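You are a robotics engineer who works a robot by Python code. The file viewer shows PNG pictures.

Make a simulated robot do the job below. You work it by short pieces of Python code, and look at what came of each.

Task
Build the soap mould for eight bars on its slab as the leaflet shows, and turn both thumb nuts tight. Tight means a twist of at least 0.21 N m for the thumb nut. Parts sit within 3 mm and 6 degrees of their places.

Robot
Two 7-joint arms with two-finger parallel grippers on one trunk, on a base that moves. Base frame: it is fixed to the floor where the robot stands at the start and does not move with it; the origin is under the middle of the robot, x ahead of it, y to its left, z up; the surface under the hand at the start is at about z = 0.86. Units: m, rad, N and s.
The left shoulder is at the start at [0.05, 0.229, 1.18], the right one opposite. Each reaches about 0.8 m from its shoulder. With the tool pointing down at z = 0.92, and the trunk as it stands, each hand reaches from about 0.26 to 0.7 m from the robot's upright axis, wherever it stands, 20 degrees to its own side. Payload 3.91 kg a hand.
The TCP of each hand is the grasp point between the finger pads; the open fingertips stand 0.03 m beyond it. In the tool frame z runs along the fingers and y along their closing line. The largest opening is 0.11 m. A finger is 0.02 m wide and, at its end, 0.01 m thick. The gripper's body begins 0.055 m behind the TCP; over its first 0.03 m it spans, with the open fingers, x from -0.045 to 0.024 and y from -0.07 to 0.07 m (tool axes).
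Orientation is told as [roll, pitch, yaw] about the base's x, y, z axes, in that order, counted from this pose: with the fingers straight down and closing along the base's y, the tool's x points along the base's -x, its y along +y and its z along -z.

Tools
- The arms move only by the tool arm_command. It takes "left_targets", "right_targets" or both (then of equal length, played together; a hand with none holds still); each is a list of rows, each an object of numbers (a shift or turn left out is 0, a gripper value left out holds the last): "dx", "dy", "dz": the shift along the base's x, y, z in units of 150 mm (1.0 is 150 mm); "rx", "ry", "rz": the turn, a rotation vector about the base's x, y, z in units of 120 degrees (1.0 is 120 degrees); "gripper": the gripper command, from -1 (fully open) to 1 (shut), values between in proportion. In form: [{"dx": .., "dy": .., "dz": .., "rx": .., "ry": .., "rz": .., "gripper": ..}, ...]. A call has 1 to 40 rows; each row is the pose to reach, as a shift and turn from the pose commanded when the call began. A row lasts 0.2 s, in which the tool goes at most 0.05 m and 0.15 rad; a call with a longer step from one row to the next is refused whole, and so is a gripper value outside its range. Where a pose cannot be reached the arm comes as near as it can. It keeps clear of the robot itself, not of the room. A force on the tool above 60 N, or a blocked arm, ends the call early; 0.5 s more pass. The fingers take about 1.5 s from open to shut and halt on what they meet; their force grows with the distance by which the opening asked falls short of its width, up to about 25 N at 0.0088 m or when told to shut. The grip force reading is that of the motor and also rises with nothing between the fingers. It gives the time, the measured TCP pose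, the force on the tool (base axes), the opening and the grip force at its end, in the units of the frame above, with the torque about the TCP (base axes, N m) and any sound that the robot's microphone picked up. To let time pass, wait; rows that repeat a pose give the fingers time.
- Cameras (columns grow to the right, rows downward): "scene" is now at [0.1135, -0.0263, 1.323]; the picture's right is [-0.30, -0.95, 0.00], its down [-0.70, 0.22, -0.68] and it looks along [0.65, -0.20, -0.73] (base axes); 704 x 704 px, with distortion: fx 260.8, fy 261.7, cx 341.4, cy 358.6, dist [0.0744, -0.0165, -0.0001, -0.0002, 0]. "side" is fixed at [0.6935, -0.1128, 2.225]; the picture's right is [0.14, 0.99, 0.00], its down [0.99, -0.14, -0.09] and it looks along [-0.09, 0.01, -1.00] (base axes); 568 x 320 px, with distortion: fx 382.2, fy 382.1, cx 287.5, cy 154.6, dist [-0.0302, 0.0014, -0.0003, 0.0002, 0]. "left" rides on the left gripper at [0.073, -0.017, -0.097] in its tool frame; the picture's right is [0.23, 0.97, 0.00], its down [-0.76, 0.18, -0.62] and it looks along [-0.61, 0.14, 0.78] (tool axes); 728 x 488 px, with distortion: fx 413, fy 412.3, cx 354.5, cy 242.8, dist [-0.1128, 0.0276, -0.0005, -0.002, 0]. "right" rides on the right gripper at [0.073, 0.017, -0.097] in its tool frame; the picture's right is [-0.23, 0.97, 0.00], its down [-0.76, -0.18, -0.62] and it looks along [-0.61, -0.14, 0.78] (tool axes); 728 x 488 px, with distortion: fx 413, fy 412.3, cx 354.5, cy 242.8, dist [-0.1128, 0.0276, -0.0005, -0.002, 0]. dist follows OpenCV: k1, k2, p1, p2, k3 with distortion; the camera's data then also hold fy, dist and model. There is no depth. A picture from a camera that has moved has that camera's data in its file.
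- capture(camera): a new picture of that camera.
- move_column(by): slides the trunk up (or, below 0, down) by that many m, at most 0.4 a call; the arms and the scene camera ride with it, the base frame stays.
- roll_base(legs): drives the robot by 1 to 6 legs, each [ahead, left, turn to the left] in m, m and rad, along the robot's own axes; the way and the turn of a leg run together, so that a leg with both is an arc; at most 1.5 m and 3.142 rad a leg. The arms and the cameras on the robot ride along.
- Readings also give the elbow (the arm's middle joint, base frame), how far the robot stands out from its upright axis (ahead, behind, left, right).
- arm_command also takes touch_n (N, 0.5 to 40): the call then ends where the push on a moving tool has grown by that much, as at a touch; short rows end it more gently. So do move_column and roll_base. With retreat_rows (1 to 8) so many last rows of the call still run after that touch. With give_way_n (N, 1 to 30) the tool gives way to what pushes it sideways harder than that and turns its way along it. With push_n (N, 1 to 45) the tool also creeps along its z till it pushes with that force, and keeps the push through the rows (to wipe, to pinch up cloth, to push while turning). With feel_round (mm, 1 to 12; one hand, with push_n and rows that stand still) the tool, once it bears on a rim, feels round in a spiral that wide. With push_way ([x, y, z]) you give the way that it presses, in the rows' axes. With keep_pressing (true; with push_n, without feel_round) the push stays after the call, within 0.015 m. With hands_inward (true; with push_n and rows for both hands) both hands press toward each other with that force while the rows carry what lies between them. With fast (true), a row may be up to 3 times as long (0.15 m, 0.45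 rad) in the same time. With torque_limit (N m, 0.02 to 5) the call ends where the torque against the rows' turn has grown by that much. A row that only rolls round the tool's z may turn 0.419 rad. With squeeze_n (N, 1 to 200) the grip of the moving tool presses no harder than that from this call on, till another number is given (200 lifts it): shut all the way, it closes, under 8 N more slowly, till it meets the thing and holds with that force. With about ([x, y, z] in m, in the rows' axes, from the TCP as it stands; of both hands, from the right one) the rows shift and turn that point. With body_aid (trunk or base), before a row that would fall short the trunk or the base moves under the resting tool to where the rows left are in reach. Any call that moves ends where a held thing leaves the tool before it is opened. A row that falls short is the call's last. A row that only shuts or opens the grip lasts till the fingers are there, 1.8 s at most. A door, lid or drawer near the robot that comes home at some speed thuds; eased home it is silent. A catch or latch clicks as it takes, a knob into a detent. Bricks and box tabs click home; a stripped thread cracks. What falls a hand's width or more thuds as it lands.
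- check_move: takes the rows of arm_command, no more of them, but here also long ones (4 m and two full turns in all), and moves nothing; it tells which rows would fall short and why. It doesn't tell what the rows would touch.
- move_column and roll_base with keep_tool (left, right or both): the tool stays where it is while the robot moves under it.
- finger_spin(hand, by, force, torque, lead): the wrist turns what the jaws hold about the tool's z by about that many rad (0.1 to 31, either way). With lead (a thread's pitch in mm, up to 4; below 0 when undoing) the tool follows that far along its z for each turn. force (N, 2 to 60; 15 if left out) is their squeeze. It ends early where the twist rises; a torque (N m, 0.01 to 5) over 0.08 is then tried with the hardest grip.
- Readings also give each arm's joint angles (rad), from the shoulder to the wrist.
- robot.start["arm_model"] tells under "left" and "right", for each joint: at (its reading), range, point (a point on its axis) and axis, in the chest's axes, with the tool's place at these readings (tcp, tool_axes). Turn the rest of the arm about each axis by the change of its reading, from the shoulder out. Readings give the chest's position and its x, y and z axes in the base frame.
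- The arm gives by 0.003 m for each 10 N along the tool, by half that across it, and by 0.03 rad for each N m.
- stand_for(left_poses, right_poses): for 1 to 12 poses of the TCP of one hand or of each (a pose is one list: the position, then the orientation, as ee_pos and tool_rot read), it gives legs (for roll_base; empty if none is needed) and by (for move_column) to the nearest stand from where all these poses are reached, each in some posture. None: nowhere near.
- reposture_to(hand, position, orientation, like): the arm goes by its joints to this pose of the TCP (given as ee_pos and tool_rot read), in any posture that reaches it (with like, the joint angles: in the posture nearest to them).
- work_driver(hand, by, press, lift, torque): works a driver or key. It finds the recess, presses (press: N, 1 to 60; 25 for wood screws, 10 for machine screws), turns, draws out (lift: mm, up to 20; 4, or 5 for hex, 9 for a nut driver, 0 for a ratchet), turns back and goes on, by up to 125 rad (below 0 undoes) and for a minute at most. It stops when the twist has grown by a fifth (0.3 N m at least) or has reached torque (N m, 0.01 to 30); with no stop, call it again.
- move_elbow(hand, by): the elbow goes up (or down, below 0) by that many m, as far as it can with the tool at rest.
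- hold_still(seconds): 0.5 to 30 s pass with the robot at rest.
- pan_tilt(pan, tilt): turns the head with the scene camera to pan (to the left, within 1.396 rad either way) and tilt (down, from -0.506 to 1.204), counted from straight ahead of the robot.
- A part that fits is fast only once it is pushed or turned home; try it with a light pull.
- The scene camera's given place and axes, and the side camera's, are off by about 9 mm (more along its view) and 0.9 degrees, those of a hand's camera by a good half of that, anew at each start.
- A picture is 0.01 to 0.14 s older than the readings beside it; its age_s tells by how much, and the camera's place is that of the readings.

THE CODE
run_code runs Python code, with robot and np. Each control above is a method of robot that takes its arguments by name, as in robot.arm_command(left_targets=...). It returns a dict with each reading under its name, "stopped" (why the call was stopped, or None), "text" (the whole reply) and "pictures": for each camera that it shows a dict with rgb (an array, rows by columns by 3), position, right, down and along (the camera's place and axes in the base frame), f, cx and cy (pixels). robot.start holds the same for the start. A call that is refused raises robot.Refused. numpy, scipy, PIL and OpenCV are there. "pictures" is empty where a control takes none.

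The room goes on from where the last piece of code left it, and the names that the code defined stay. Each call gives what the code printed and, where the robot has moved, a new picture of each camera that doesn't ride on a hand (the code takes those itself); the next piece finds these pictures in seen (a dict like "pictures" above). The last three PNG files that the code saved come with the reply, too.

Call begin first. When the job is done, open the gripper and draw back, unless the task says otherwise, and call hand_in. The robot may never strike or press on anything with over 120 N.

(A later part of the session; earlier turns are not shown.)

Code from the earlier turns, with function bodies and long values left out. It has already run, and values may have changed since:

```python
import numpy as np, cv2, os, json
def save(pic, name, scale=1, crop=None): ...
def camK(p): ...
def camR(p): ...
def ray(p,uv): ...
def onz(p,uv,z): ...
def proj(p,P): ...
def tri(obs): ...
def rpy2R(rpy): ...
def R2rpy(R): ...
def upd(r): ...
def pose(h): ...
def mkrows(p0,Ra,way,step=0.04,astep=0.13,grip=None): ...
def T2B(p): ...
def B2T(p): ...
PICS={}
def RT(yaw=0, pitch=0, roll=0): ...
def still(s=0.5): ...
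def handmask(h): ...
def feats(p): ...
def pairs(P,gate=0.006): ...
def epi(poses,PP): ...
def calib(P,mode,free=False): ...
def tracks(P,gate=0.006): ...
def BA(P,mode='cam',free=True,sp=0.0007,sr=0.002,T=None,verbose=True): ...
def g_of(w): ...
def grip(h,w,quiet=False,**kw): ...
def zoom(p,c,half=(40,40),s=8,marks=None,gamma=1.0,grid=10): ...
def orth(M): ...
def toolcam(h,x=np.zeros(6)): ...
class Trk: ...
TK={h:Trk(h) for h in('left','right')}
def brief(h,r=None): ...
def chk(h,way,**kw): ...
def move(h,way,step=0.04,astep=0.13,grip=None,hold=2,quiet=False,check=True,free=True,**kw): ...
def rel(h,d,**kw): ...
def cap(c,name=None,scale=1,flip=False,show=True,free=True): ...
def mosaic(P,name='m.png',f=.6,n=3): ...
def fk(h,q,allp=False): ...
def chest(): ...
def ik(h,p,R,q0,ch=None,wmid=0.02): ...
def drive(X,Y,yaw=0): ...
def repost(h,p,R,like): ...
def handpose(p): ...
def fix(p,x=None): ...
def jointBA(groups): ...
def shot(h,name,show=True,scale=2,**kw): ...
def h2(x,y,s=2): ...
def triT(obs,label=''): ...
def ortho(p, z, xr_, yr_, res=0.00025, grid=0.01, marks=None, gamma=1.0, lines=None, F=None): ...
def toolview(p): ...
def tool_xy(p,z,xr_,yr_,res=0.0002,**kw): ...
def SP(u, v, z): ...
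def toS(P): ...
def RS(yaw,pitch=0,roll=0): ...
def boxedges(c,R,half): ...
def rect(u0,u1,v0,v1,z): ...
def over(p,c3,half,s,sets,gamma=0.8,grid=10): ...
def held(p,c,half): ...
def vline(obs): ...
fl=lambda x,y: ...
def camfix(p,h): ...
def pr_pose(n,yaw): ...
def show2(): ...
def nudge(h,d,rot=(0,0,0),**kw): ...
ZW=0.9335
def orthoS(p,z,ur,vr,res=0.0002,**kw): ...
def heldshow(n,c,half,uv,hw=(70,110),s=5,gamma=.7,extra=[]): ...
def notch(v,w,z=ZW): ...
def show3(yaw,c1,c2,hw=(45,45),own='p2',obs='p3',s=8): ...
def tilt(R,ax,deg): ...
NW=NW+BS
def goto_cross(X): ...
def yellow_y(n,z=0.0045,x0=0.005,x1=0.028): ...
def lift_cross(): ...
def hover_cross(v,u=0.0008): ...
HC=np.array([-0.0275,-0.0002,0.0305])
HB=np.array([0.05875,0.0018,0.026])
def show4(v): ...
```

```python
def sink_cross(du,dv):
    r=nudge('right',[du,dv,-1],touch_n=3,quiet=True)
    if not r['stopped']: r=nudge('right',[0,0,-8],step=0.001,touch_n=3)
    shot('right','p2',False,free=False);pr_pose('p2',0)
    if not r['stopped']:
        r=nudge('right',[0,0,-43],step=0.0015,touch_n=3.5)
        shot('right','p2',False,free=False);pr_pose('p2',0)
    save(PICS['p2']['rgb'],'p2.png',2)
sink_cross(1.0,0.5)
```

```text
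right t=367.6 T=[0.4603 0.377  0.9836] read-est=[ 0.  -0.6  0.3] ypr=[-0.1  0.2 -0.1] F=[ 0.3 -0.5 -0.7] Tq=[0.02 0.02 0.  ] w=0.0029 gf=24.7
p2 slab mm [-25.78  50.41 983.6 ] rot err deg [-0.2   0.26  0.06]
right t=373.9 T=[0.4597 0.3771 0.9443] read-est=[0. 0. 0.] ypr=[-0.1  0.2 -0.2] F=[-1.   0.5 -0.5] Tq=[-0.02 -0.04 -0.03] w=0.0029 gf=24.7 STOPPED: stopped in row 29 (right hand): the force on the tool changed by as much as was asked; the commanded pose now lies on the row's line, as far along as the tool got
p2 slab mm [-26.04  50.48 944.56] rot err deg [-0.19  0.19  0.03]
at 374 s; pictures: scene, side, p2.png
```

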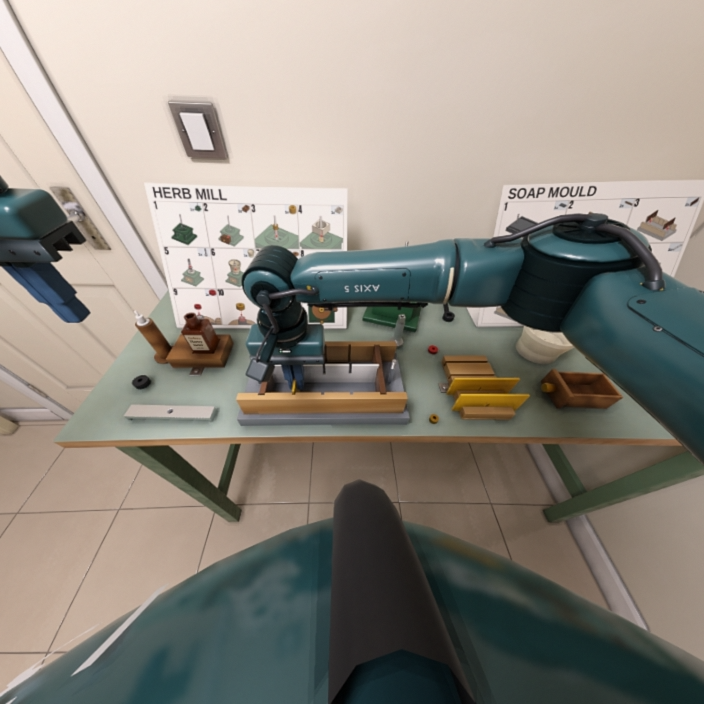

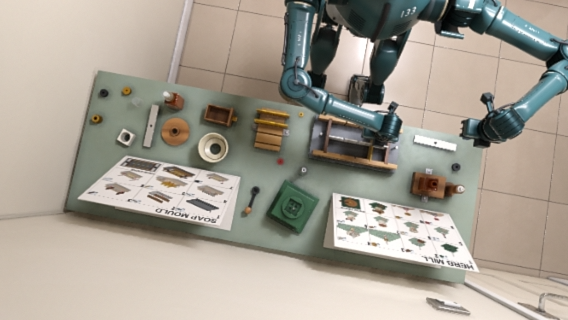

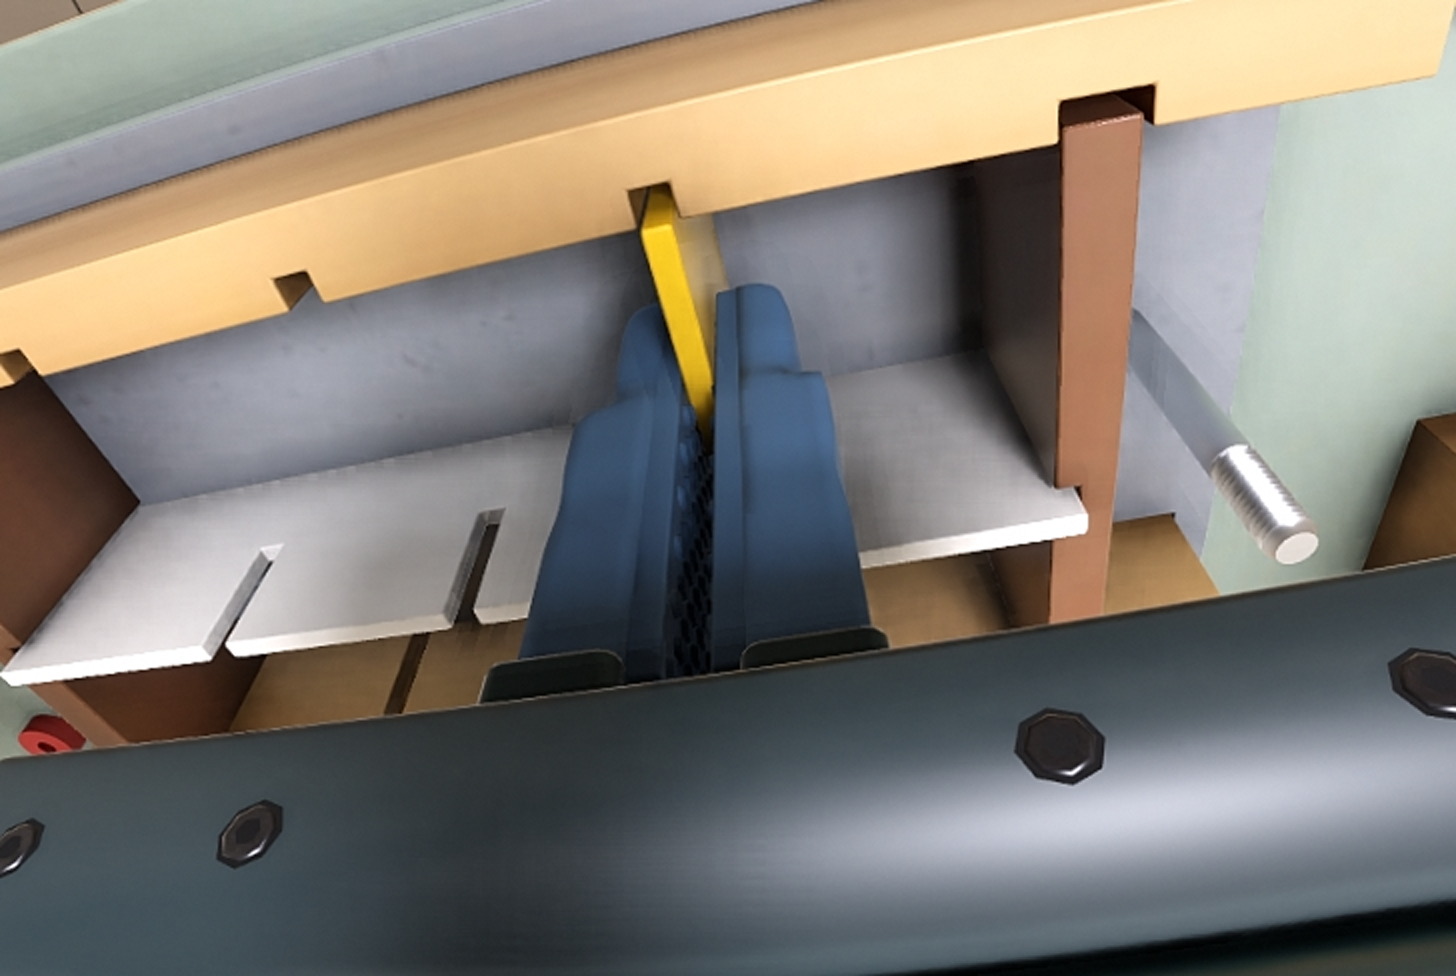

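```python
def release_up(w=0.016):
    grip('right',w);still(0.5)
    r=rel('right',[0,0,0.05],step=0.015,touch_n=4);assert not r['stopped']
def yellow_end(n):
    im=tool_xy(n,0.0045,(0.02,0.04),(-0.0012,0.0008),0.00005,grid=None).astype(float)
    from scipy.ndimage import gaussian_filter1d as gf
    prof=im[...,0].mean(1);xs=0.04-(np.arange(len(prof))+0.5)*0.00005
    return xs[np.argmax(gf(prof,3,order=1))]
print('end1',yellow_end('g4'),yellow_end('g3'))
release_up()
goto_cross(0.4715)
y=yellow_y('g2');print(y)
if abs(y)>0.0005: nudge('right',[1000*(y+0.0002),0,0])
lift_cross();print('end2',yellow_end('g4'),yellow_end('g3'))
save(np.hstack([tool_xy(n,0.0045,(-0.01,0.06),(-0.015,0.015),0.0001) for n in('g2','g3','g4')]),'o1.png')
hover_cross(0.0005,0.001)
save(PICS['p2']['rgb'],'p2.png',2)
save(show4(0.0),'o.png')
```

```text
end1 0.033225 0.034475
right t=374.4 T=[0.4597 0.3771 0.9443] read-est=[-0.   0.1  0. ] ypr=[-0.1  0.2 -0.2] F=[-0.  -0.2  0.1] Tq=[-0.03  0.01  0.02] w=0.0159 gf=0.2
right t=377.5 T=[0.4602 0.3767 0.9944] read-est=[ 0.5 -0.4  0. ] ypr=[-0.1  0.2 -0.2] F=[-0.5  0.6 -0.5] Tq=[ 0.01 -0.03 -0.02] w=0.0159 gf=0.0
right t=381.4 T=[0.4712 0.0498 1.0201] read-est=[-0.2  0.5  0.1] ypr=[-90.5  -0.3   0.3] F=[ 0.1 -0.2 -0.8] Tq=[ 0.   -0.01  0.02] w=0.0199 gf=0.1
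right t=384.8 T=[0.4716 0.0487 0.92  ] read-est=[-0.1  0.1  0.1] ypr=[-90.4   0.1  -0. ] F=[ 0.2 -0.6  0.4] Tq=[0.02 0.02 0.01] w=0.0199 gf=0.1
[0.4717 0.0492 0.9203]
-0.0007250000000000008
right t=385.5 T=[0.4712 0.049  0.9201] read-est=[ 0.3 -0.1 -0.1] ypr=[-90.4   0.1  -0. ] F=[-0.5 -0.4 -0.6] Tq=[ 0.02 -0.    0.01] w=0.0199 gf=0.1
right t=386.3 T=[0.4712 0.049  0.9201] read-est=[ 1.  -0.4 -0. ] ypr=[-90.4   0.1  -0. ] F=[0.1 0.1 0.4] Tq=[-0.06 -0.05  0.  ] w=0.0031 gf=25.5
right t=389.2 T=[0.4713 0.0489 0.945 ] read-est=[ 0.6 -0.4 -0.4] ypr=[-90.3   0.1  -0.1] F=[-0.3 -0.2 -0.1] Tq=[-0.03 -0.05  0.03] w=0.0031 gf=25.0
end2 0.033275 0.034225
right t=396.5 T=[0.4598 0.3272 0.9925] read-est=[-0.   0.9 -0.1] ypr=[-0.1  0.1 -0. ] F=[ 0.9 -0.3 -0.7] Tq=[0.01 0.04 0.01] w=0.0031 gf=25.6
p2 slab mm [-26.44   1.41 991.81] rot err deg [-0.05  0.27  0.14]
at 397 s; pictures: scene, side, o1.png, p2.png, o.png
```

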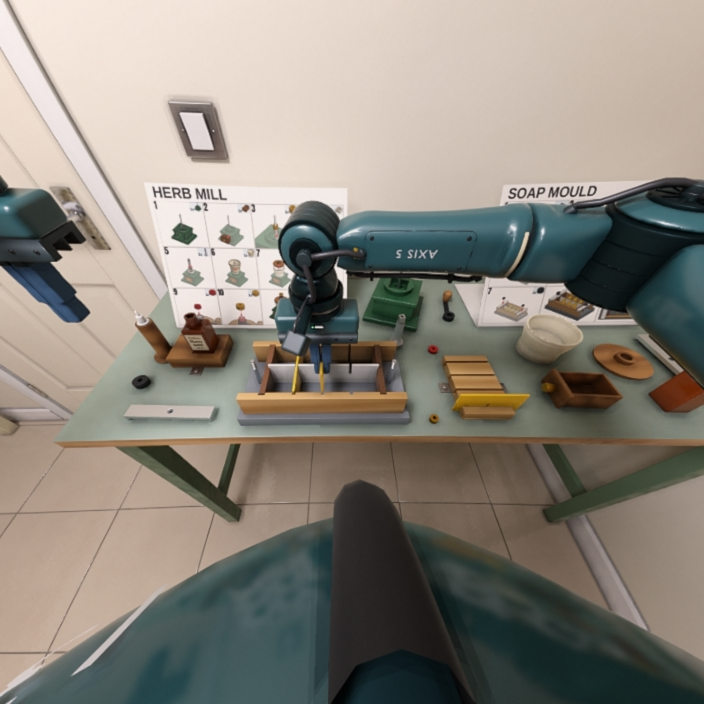

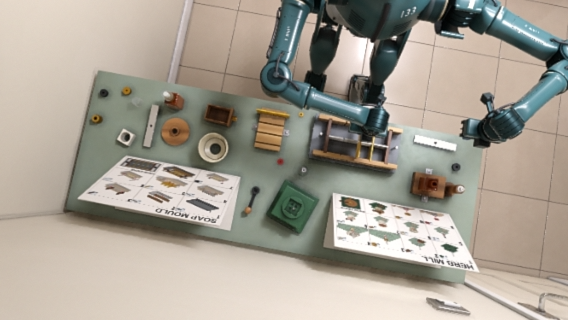

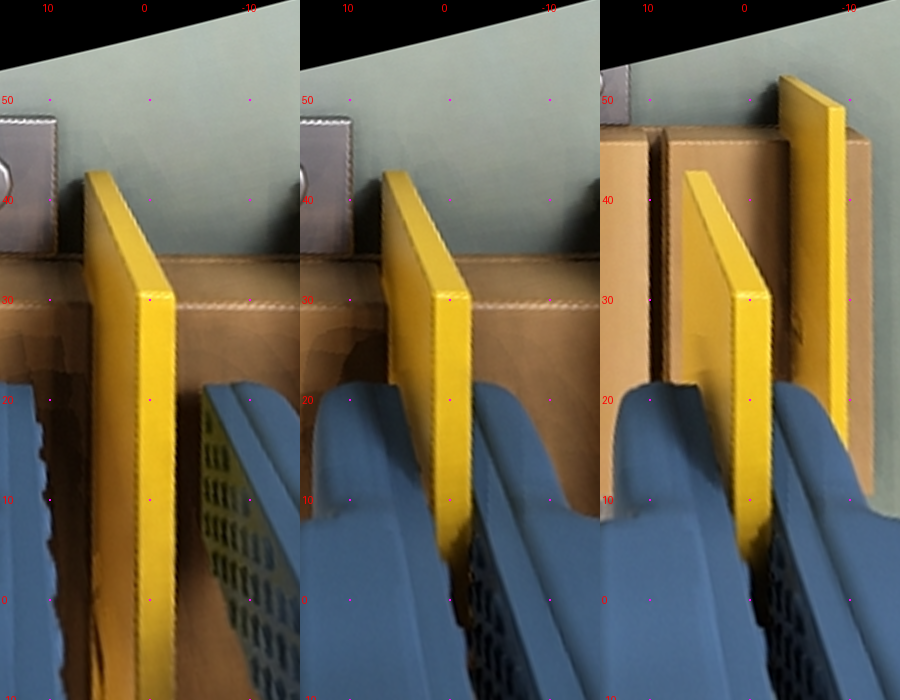

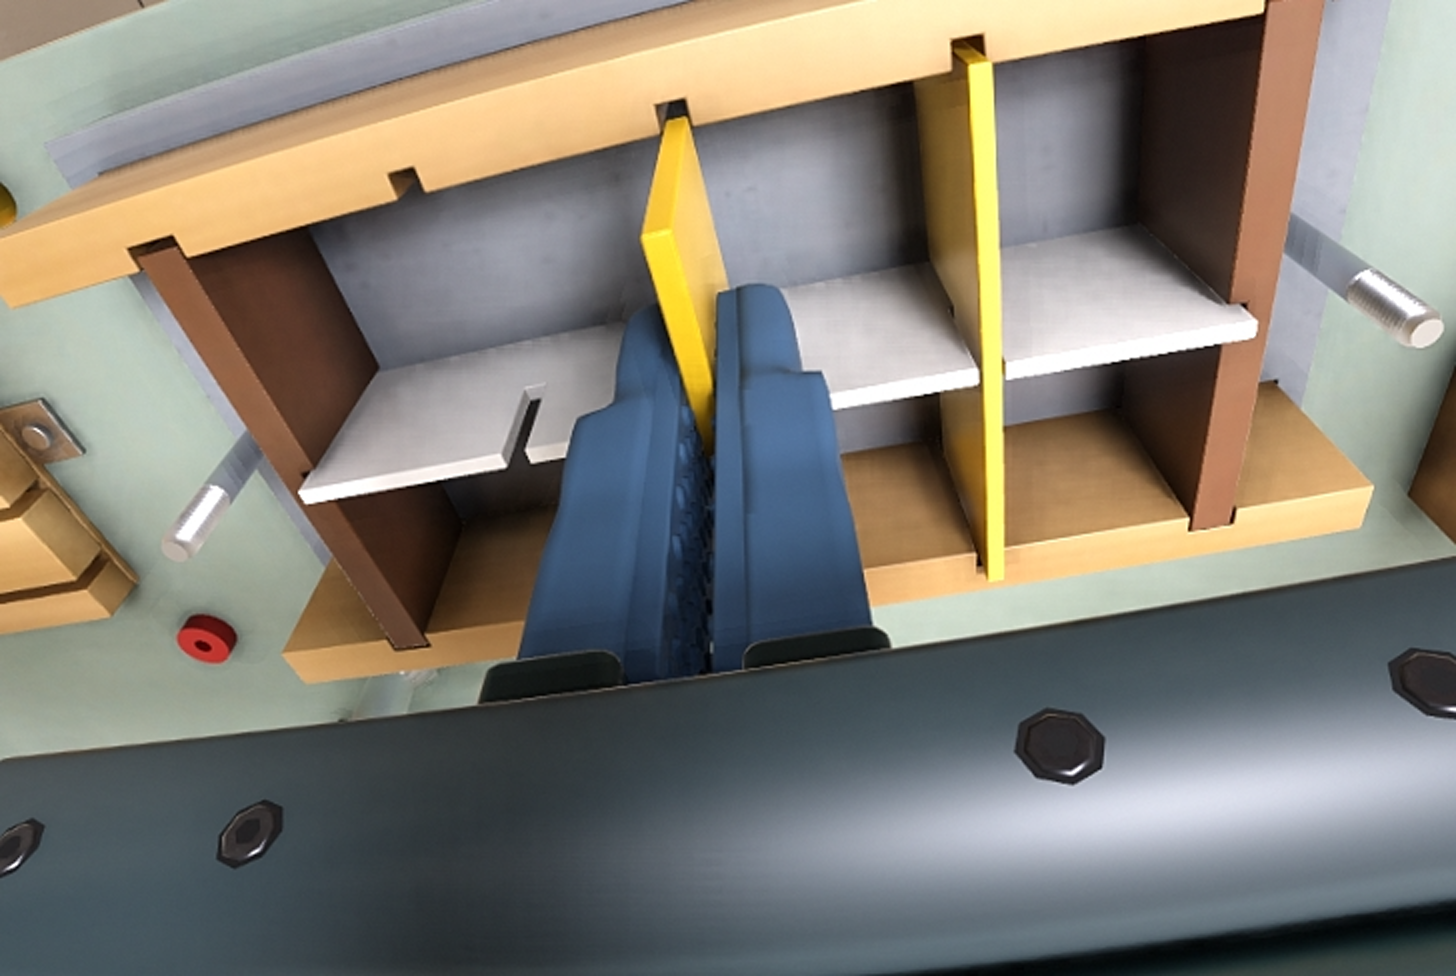

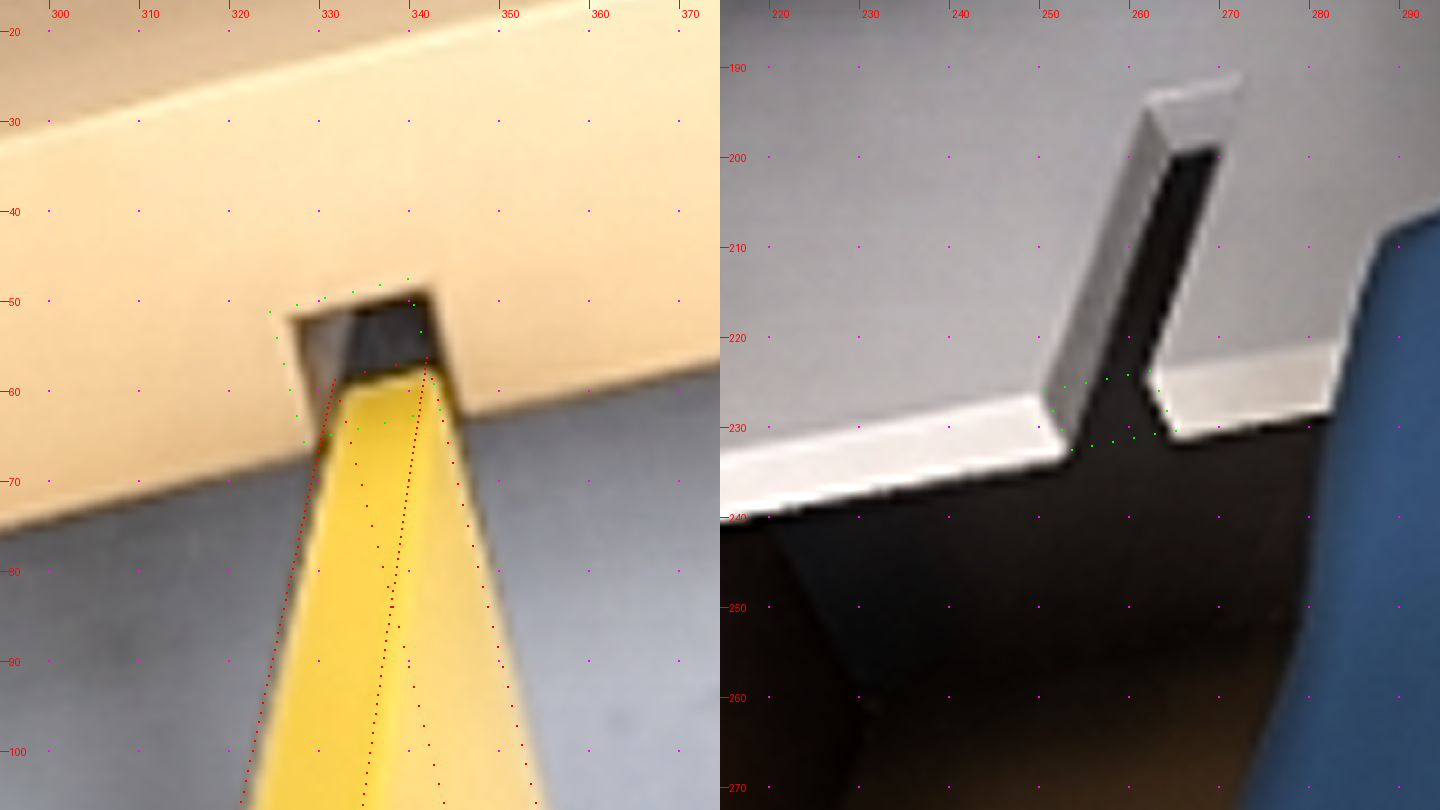

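```python
sink_cross(-0.3,-0.45)
```

```text
right t=399.7 T=[0.4595 0.3269 0.9831] read-est=[ 0.4 -0.1  0.5] ypr=[-0.1  0.2 -0.1] F=[-0.1  0.3  1.2] Tq=[-0.    0.01  0.  ] w=0.0031 gf=25.0
p2 slab mm [-26.74   0.52 983.41] rot err deg [-0.1   0.3   0.14]
right t=406.1 T=[0.4583 0.3275 0.9442] read-est=[0. 0. 0.] ypr=[-0.1  0.2 -0.1] F=[-0.4 -0.3  1.1] Tq=[-0.02 -0.03  0.  ] w=0.0031 gf=24.8 STOPPED: stopped in row 29 (right hand): the force on the tool changed by as much as was asked; the commanded pose now lies on the row's line, as far along as the tool got
p2 slab mm [-27.78   1.04 944.58] rot err deg [-0.11  0.22  0.05]
at 406 s; pictures: scene, side, p2.png
```

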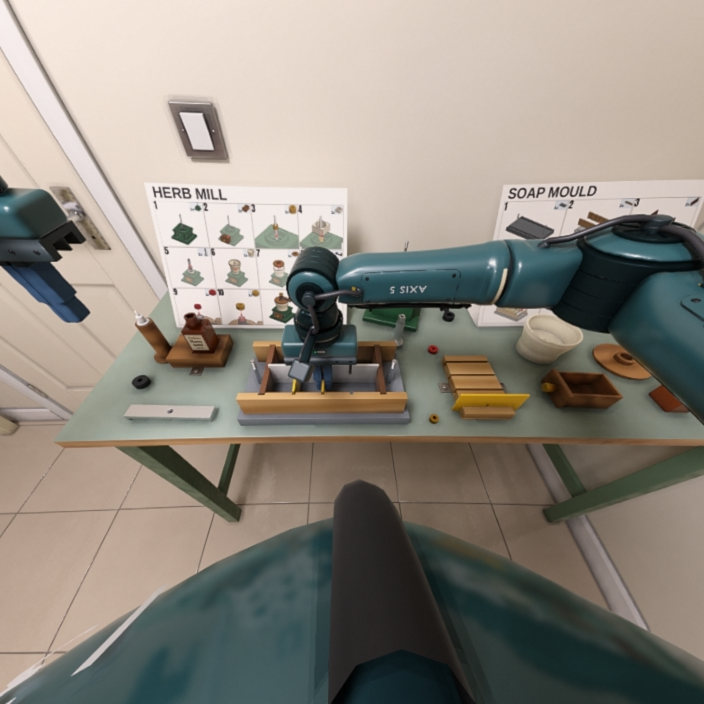

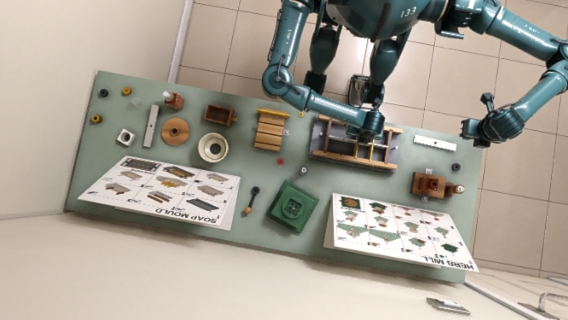

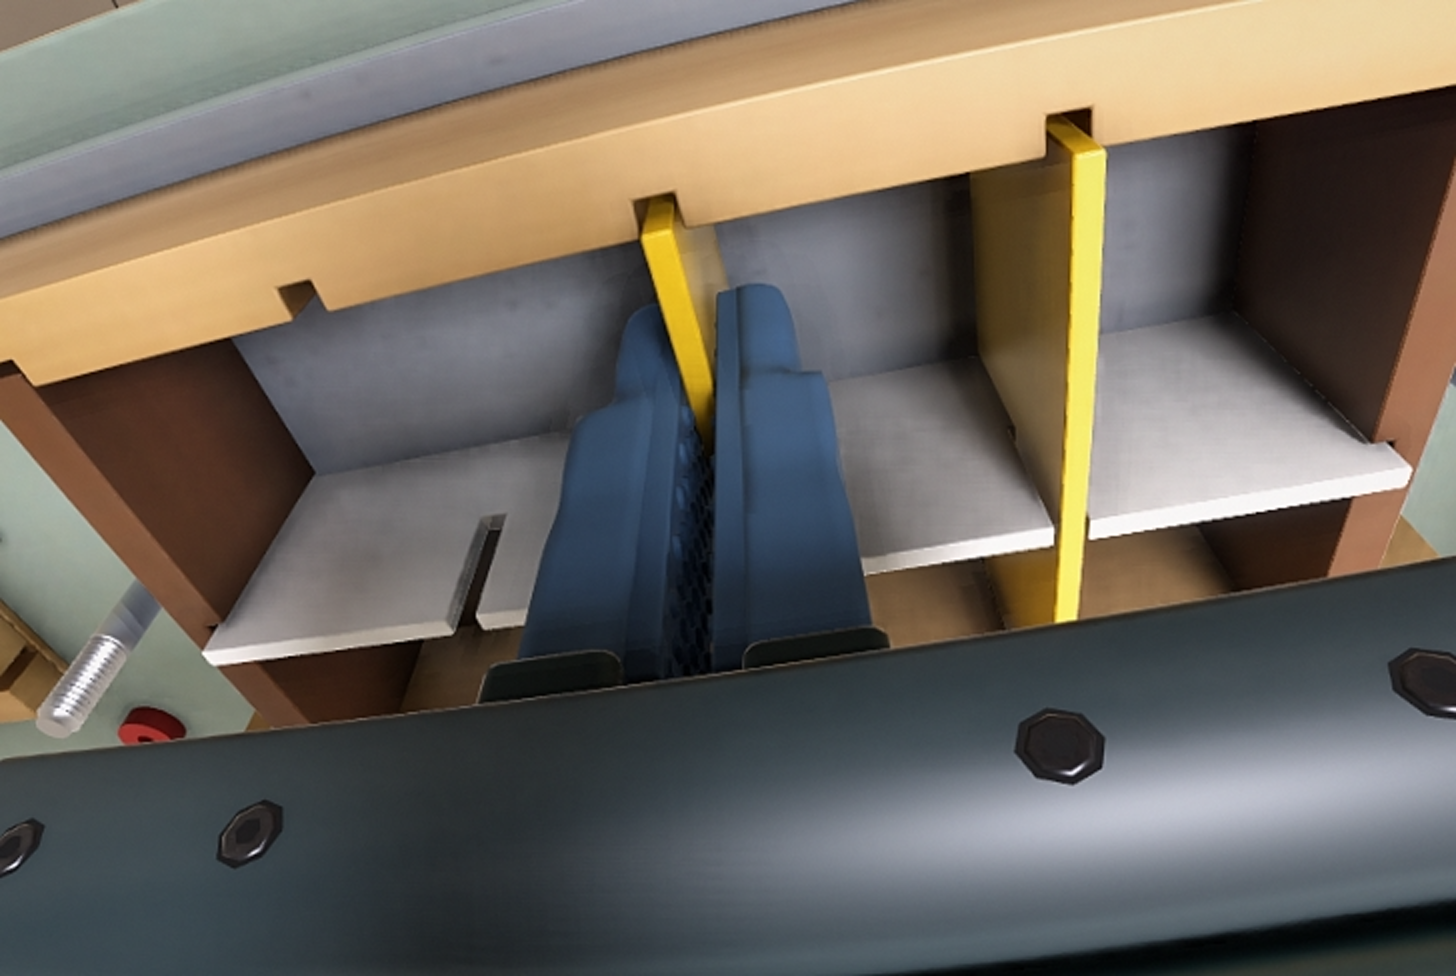

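```python
release_up()
goto_cross(0.4352)
y=yellow_y('g2');print(y)
if abs(y)>0.0005: nudge('right',[1000*(y+0.0002),0,0])
lift_cross()
save(np.hstack([tool_xy(n,0.0045,(-0.01,0.06),(-0.015,0.015),0.0001) for n in('g2','g3','g4')]),'o1.png')
hover_cross(-0.0496,0.0005)
save(PICS['p2']['rgb'],'p2.png',2)
save(show4(-0.05),'o.png')
```

```text
right t=406.6 T=[0.4583 0.3275 0.9442] read-est=[0. 0. 0.] ypr=[-0.1  0.2 -0.1] F=[0.2 0.3 0.5] Tq=[ 0.01 -0.02 -0.03] w=0.0165 gf=0.1
right t=409.8 T=[0.4596 0.3266 0.994 ] read-est=[ 1.3 -0.9 -0.2] ypr=[-0.1  0.2 -0.1] F=[ 0.3 -0.1 -0.4] Tq=[ 0.   -0.01  0.  ] w=0.0165 gf=0.2
right t=413.5 T=[0.4346 0.0491 1.0207] read-est=[-0.4  0.2  0.4] ypr=[-90.2   0.1   0.2] F=[-0.6  0.2  0. ] Tq=[ 0.03 -0.03  0.01] w=0.0203 gf=0.2
right t=417.1 T=[0.4353 0.0489 0.9196] read-est=[-0.3  0.7 -1.3] ypr=[-90.3  -0.1   0. ] F=[ 0.8  0.1 -0.6] Tq=[ 0.02 -0.02  0.  ] w=0.0203 gf=0.1
[0.4351 0.0496 0.9195]
0.0005249999999999999
right t=417.8 T=[0.436  0.0492 0.9195] read-est=[ 0.4  0.1 -1.3] ypr=[-90.3  -0.2   0.1] F=[-0.4 -0.1  0. ] Tq=[-0.01  0.01  0.01] w=0.0203 gf=0.1
right t=418.6 T=[0.436  0.0492 0.9195] read-est=[ 0.4  0.2 -1.3] ypr=[-90.3  -0.2   0.1] F=[ 0.3  0.3 -0.4] Tq=[-0.03  0.02 -0.02] w=0.0033 gf=24.9
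right t=421.5 T=[0.4359 0.0492 0.9447] read-est=[-0.7 -0.1  1. ] ypr=[-90.3  -0.3   0.1] F=[-0.3 -0.  -1.4] Tq=[0.02 0.04 0.01] w=0.0033 gf=25.0
right t=428.6 T=[0.4593 0.2769 0.9924] read-est=[ 0.5 -0.1 -0.5] ypr=[-0.2 -0.  -0. ] F=[ 0.1  0.6 -0.6] Tq=[-0.01  0.02  0.  ] w=0.0033 gf=24.5
p2 slab mm [-26.63 -49.62 991.86] rot err deg [-0.02 -0.15 -0.02]
at 429 s; pictures: scene, side, o1.png, p2.png, o.png
```

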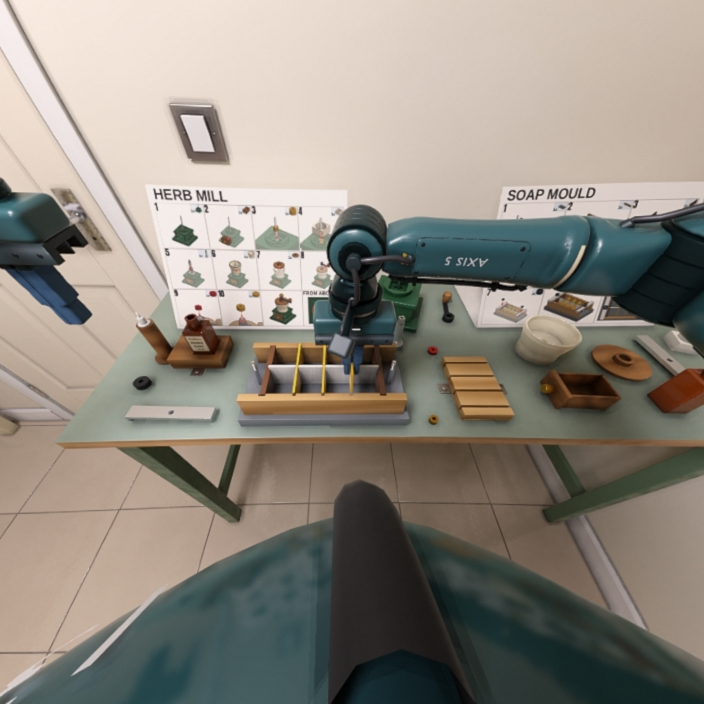

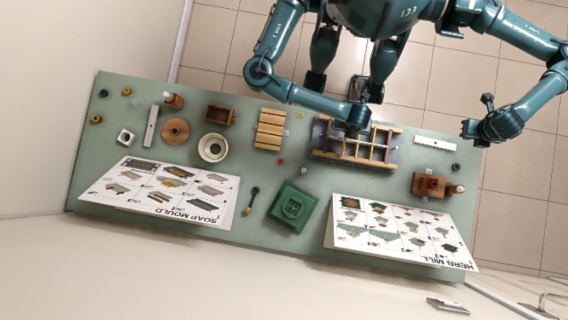

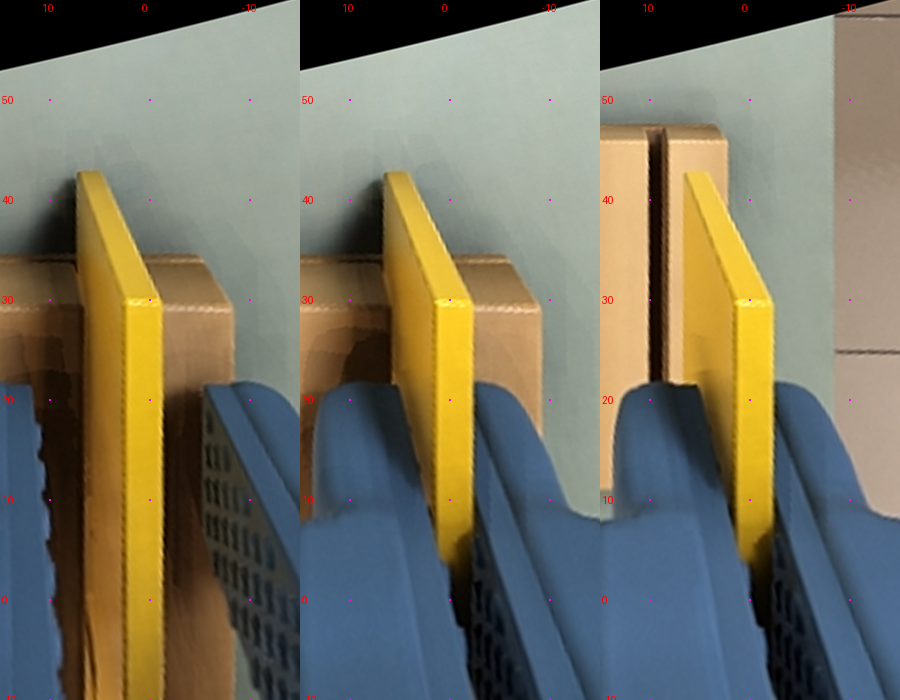

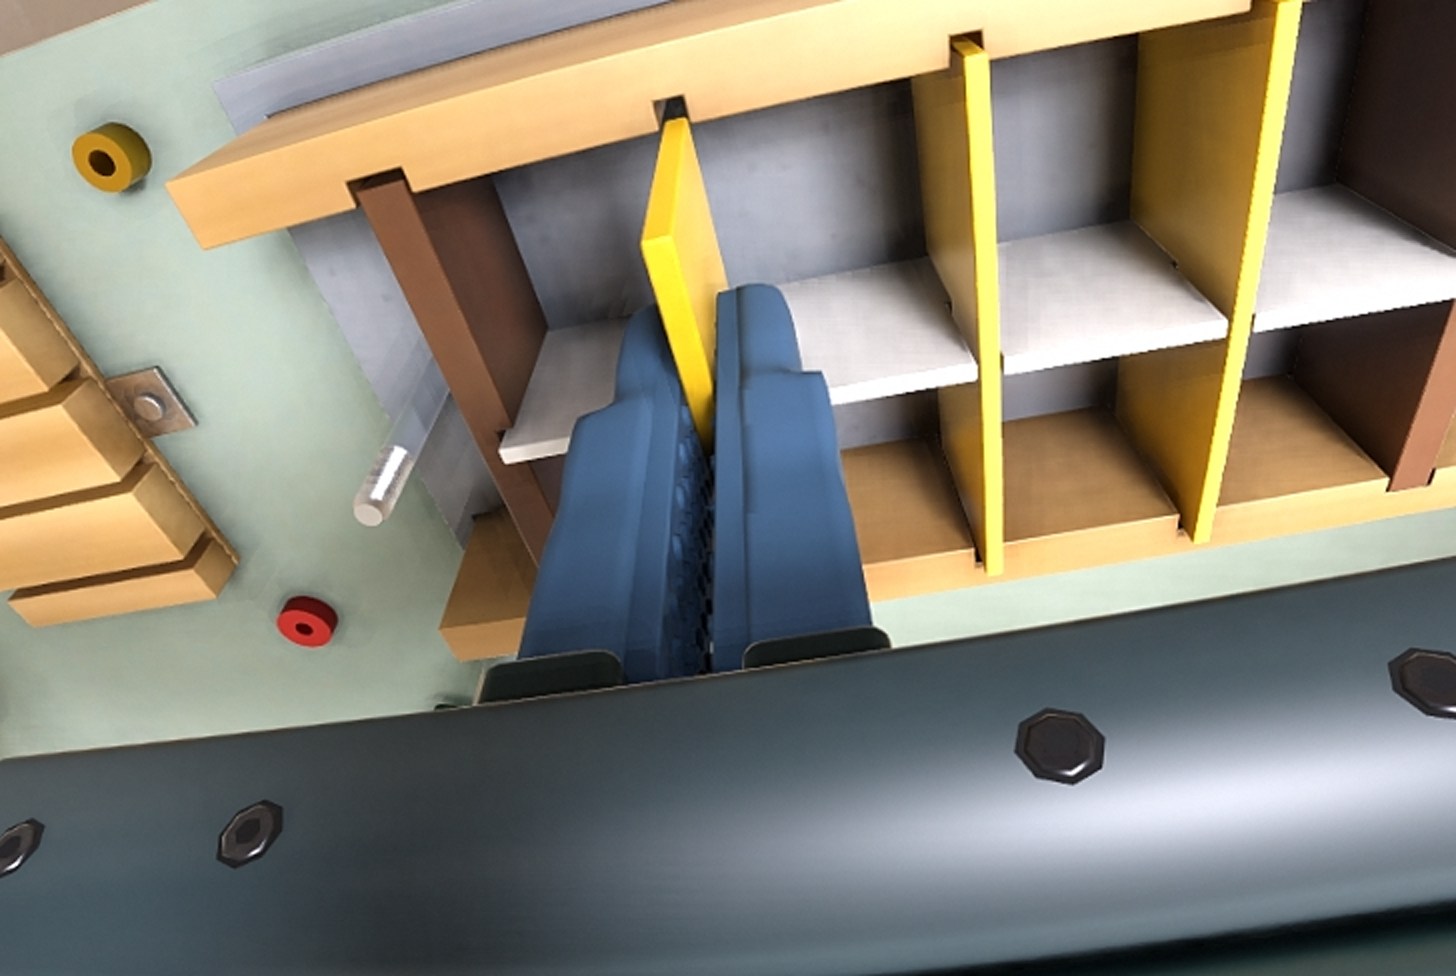

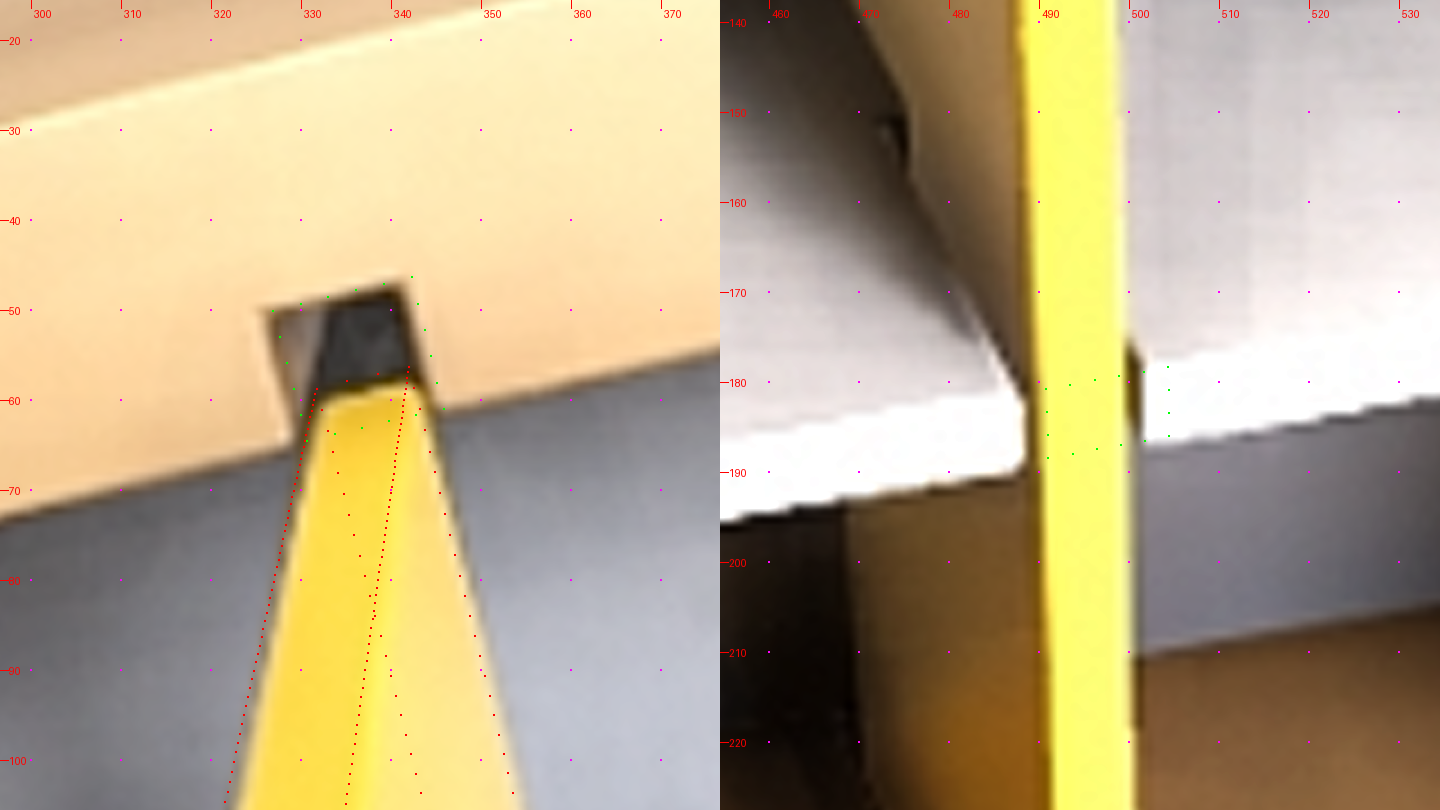

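```python
nudge('right',[-1.2,-0.6,0]);shot('right','p2',False)
save(show4(-0.05),'o.png')
sink_cross(0,0)
```

```text
right t=429.3 T=[0.4582 0.2762 0.9921] read-est=[ 0.3 -0.4 -0.7] ypr=[-0.2 -0.1 -0. ] F=[-0.1  0.1  0.1] Tq=[0.01 0.03 0.01] w=0.0033 gf=24.6
p2 slab mm [-27.7  -50.32 991.57] rot err deg [-0.11 -0.11  0.09]
right t=432.6 T=[0.4581 0.2765 0.9831] read-est=[-0.3  1.4  1.3] ypr=[-0.1 -0.1 -0.1] F=[-0.1 -0.6  0.4] Tq=[ 0.01  0.01 -0.02] w=0.0033 gf=25.0
p2 slab mm [-28.28 -49.11 983.35] rot err deg [-0.05 -0.13  0.05]
right t=439.1 T=[0.4583 0.276  0.9427] read-est=[0. 0. 0.] ypr=[-0.2 -0.5  0.1] F=[-0.6 -0.1 -0.1] Tq=[ 0.01 -0.05  0.  ] w=0.0033 gf=24.9 STOPPED: stopped in row 30 (right hand): the force on the tool changed by as much as was asked; the commanded pose now lies on the row's line, as far along as the tool got
p2 slab mm [-27.53 -49.84 942.61] rot err deg [ 0.04 -0.42 -0.02]
at 439 s; pictures: scene, side, o.png, p2.png
```

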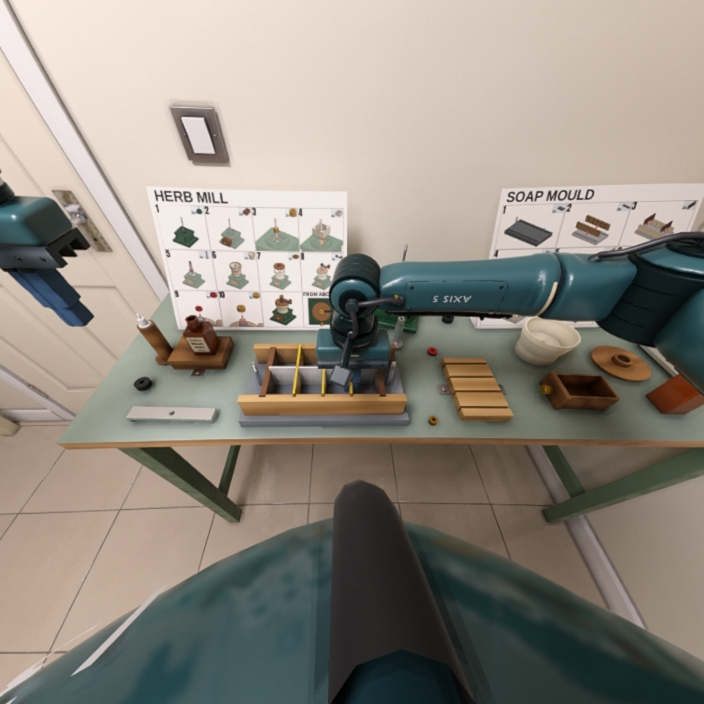

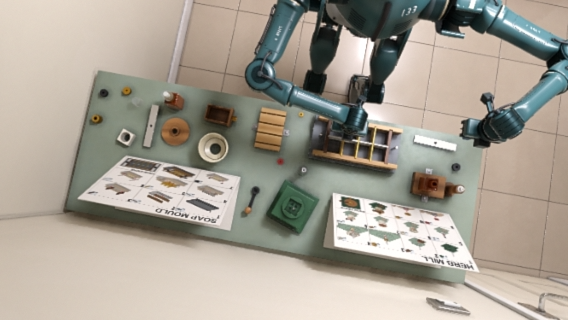

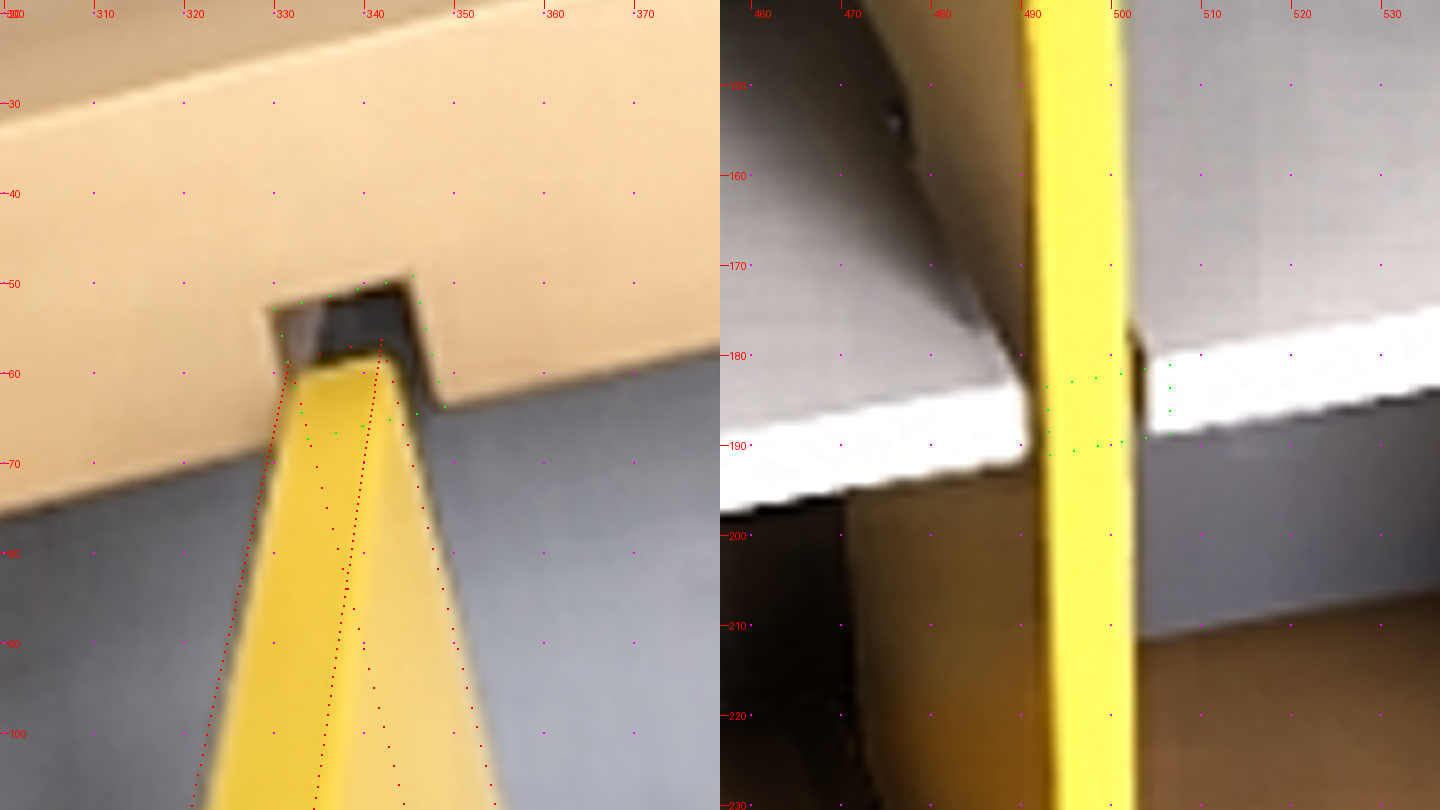

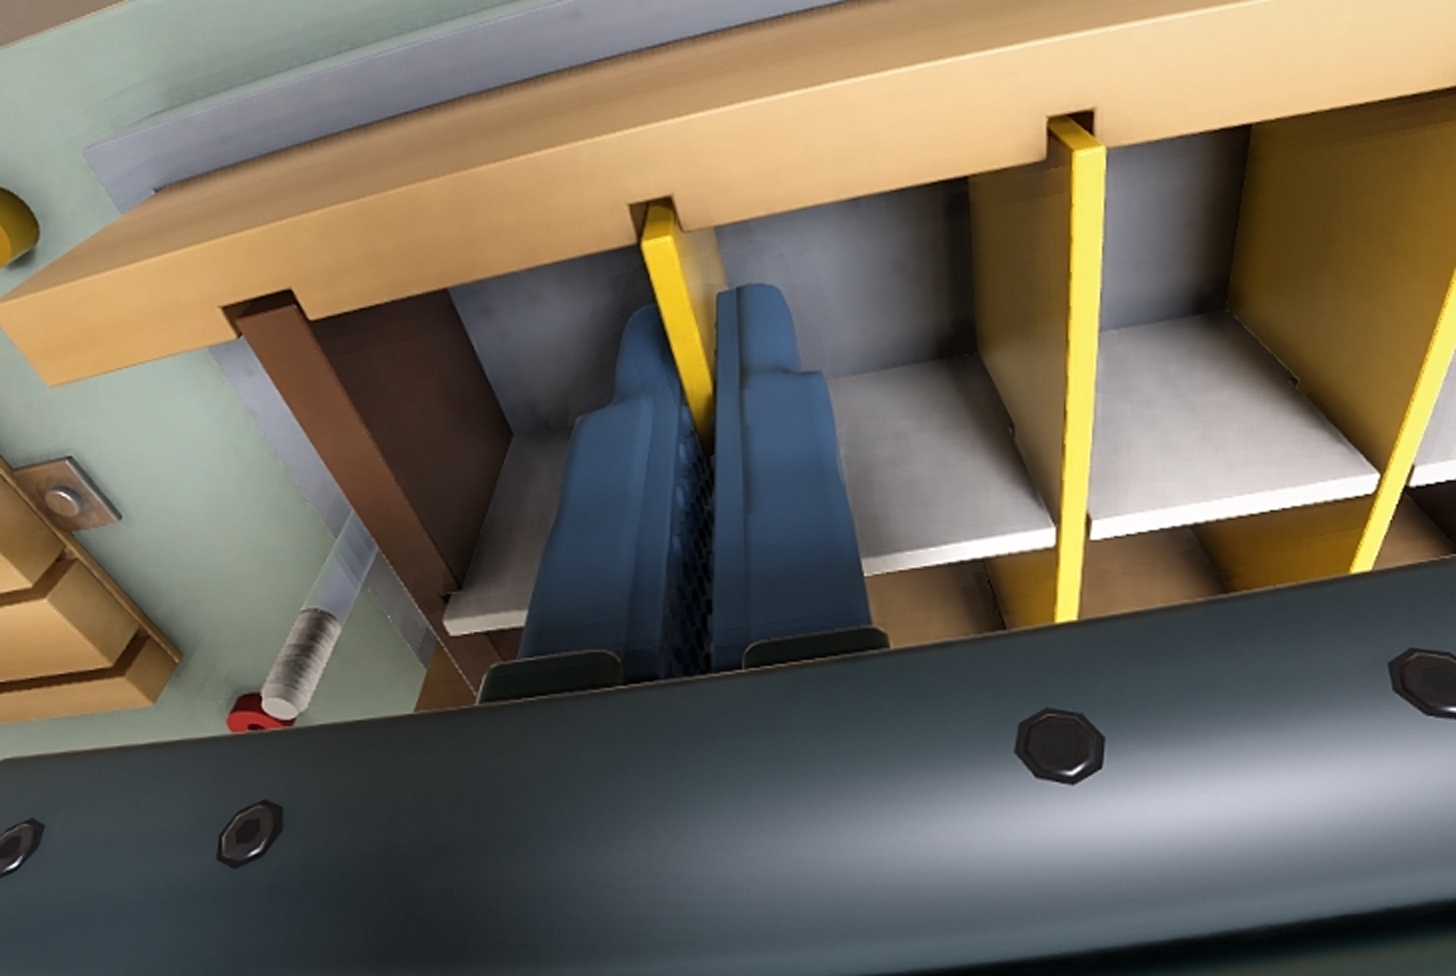

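```python
release_up()
move('right',(SP(-0.03,0.0,1.05),RS(8)),grip=-1,hold=4);shot('right','m2')
move('right',[(T2B([0.45,0.2,1.09]),RT(0)),(T2B([0.44,0.08,1.12]),RT(0))])
move('left',(T2B([0.40,0.61,1.0]),RT(-10,-15)),grip=-1,hold=4);shot('left','b1')
move('left',(T2B([0.425,0.60,0.98]),RT(80,0)),astep=0.14);shot('left','b2')
```

```text
right t=439.6 T=[0.4583 0.276  0.9427] read-est=[-0.1 -0.   0. ] ypr=[-0.2 -0.5  0.1] F=[-0.4 -0.6 -0.1] Tq=[-0.01  0.03 -0.02] w=0.0162 gf=0.0
right t=442.8 T=[0.4575 0.2764 0.9933] read-est=[-0.8  0.4  0.5] ypr=[-0.2 -0.5  0.1] F=[-0.2  0.3 -0.1] Tq=[-0.01 -0.03 -0.01] w=0.0162 gf=0.1
right t=444.2 T=[0.4568 0.3268 1.0503] read-est=[0.8 0.5 0.6] ypr=[ 7.8  0.1 -0.1] F=[ 0.4  1.1 -0.2] Tq=[-0.02  0.03 -0.01] w=0.1099 gf=0.0
right t=446.4 T=[0.4406 0.081  1.1195] read-est=[ 0.6  1.  -0.6] ypr=[-0.  0.  0.] F=[ 0.4 -0.4 -0.4] Tq=[-0.01 -0.01  0.02] w=0.1099 gf=0.1
left t=448.0 T=[0.4    0.6096 1.0005] read-est=[-0.1 -0.6  0.9] ypr=[ -9.9 -14.9  -0.1] F=[-0.2 -0.8  0.5] Tq=[-0.01 -0.04  0.01] w=0.1098 gf=0.1
left t=450.9 T=[0.4252 0.6002 0.98  ] read-est=[0.3 0.3 0. ] ypr=[79.9 -0.2 -0. ] F=[0.4 0.1 0.9] Tq=[-0.02 -0.01  0.  ] w=0.1098 gf=0.2
at 451 s; pictures: scene, side, m2.png, b1.png, b2.png
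```

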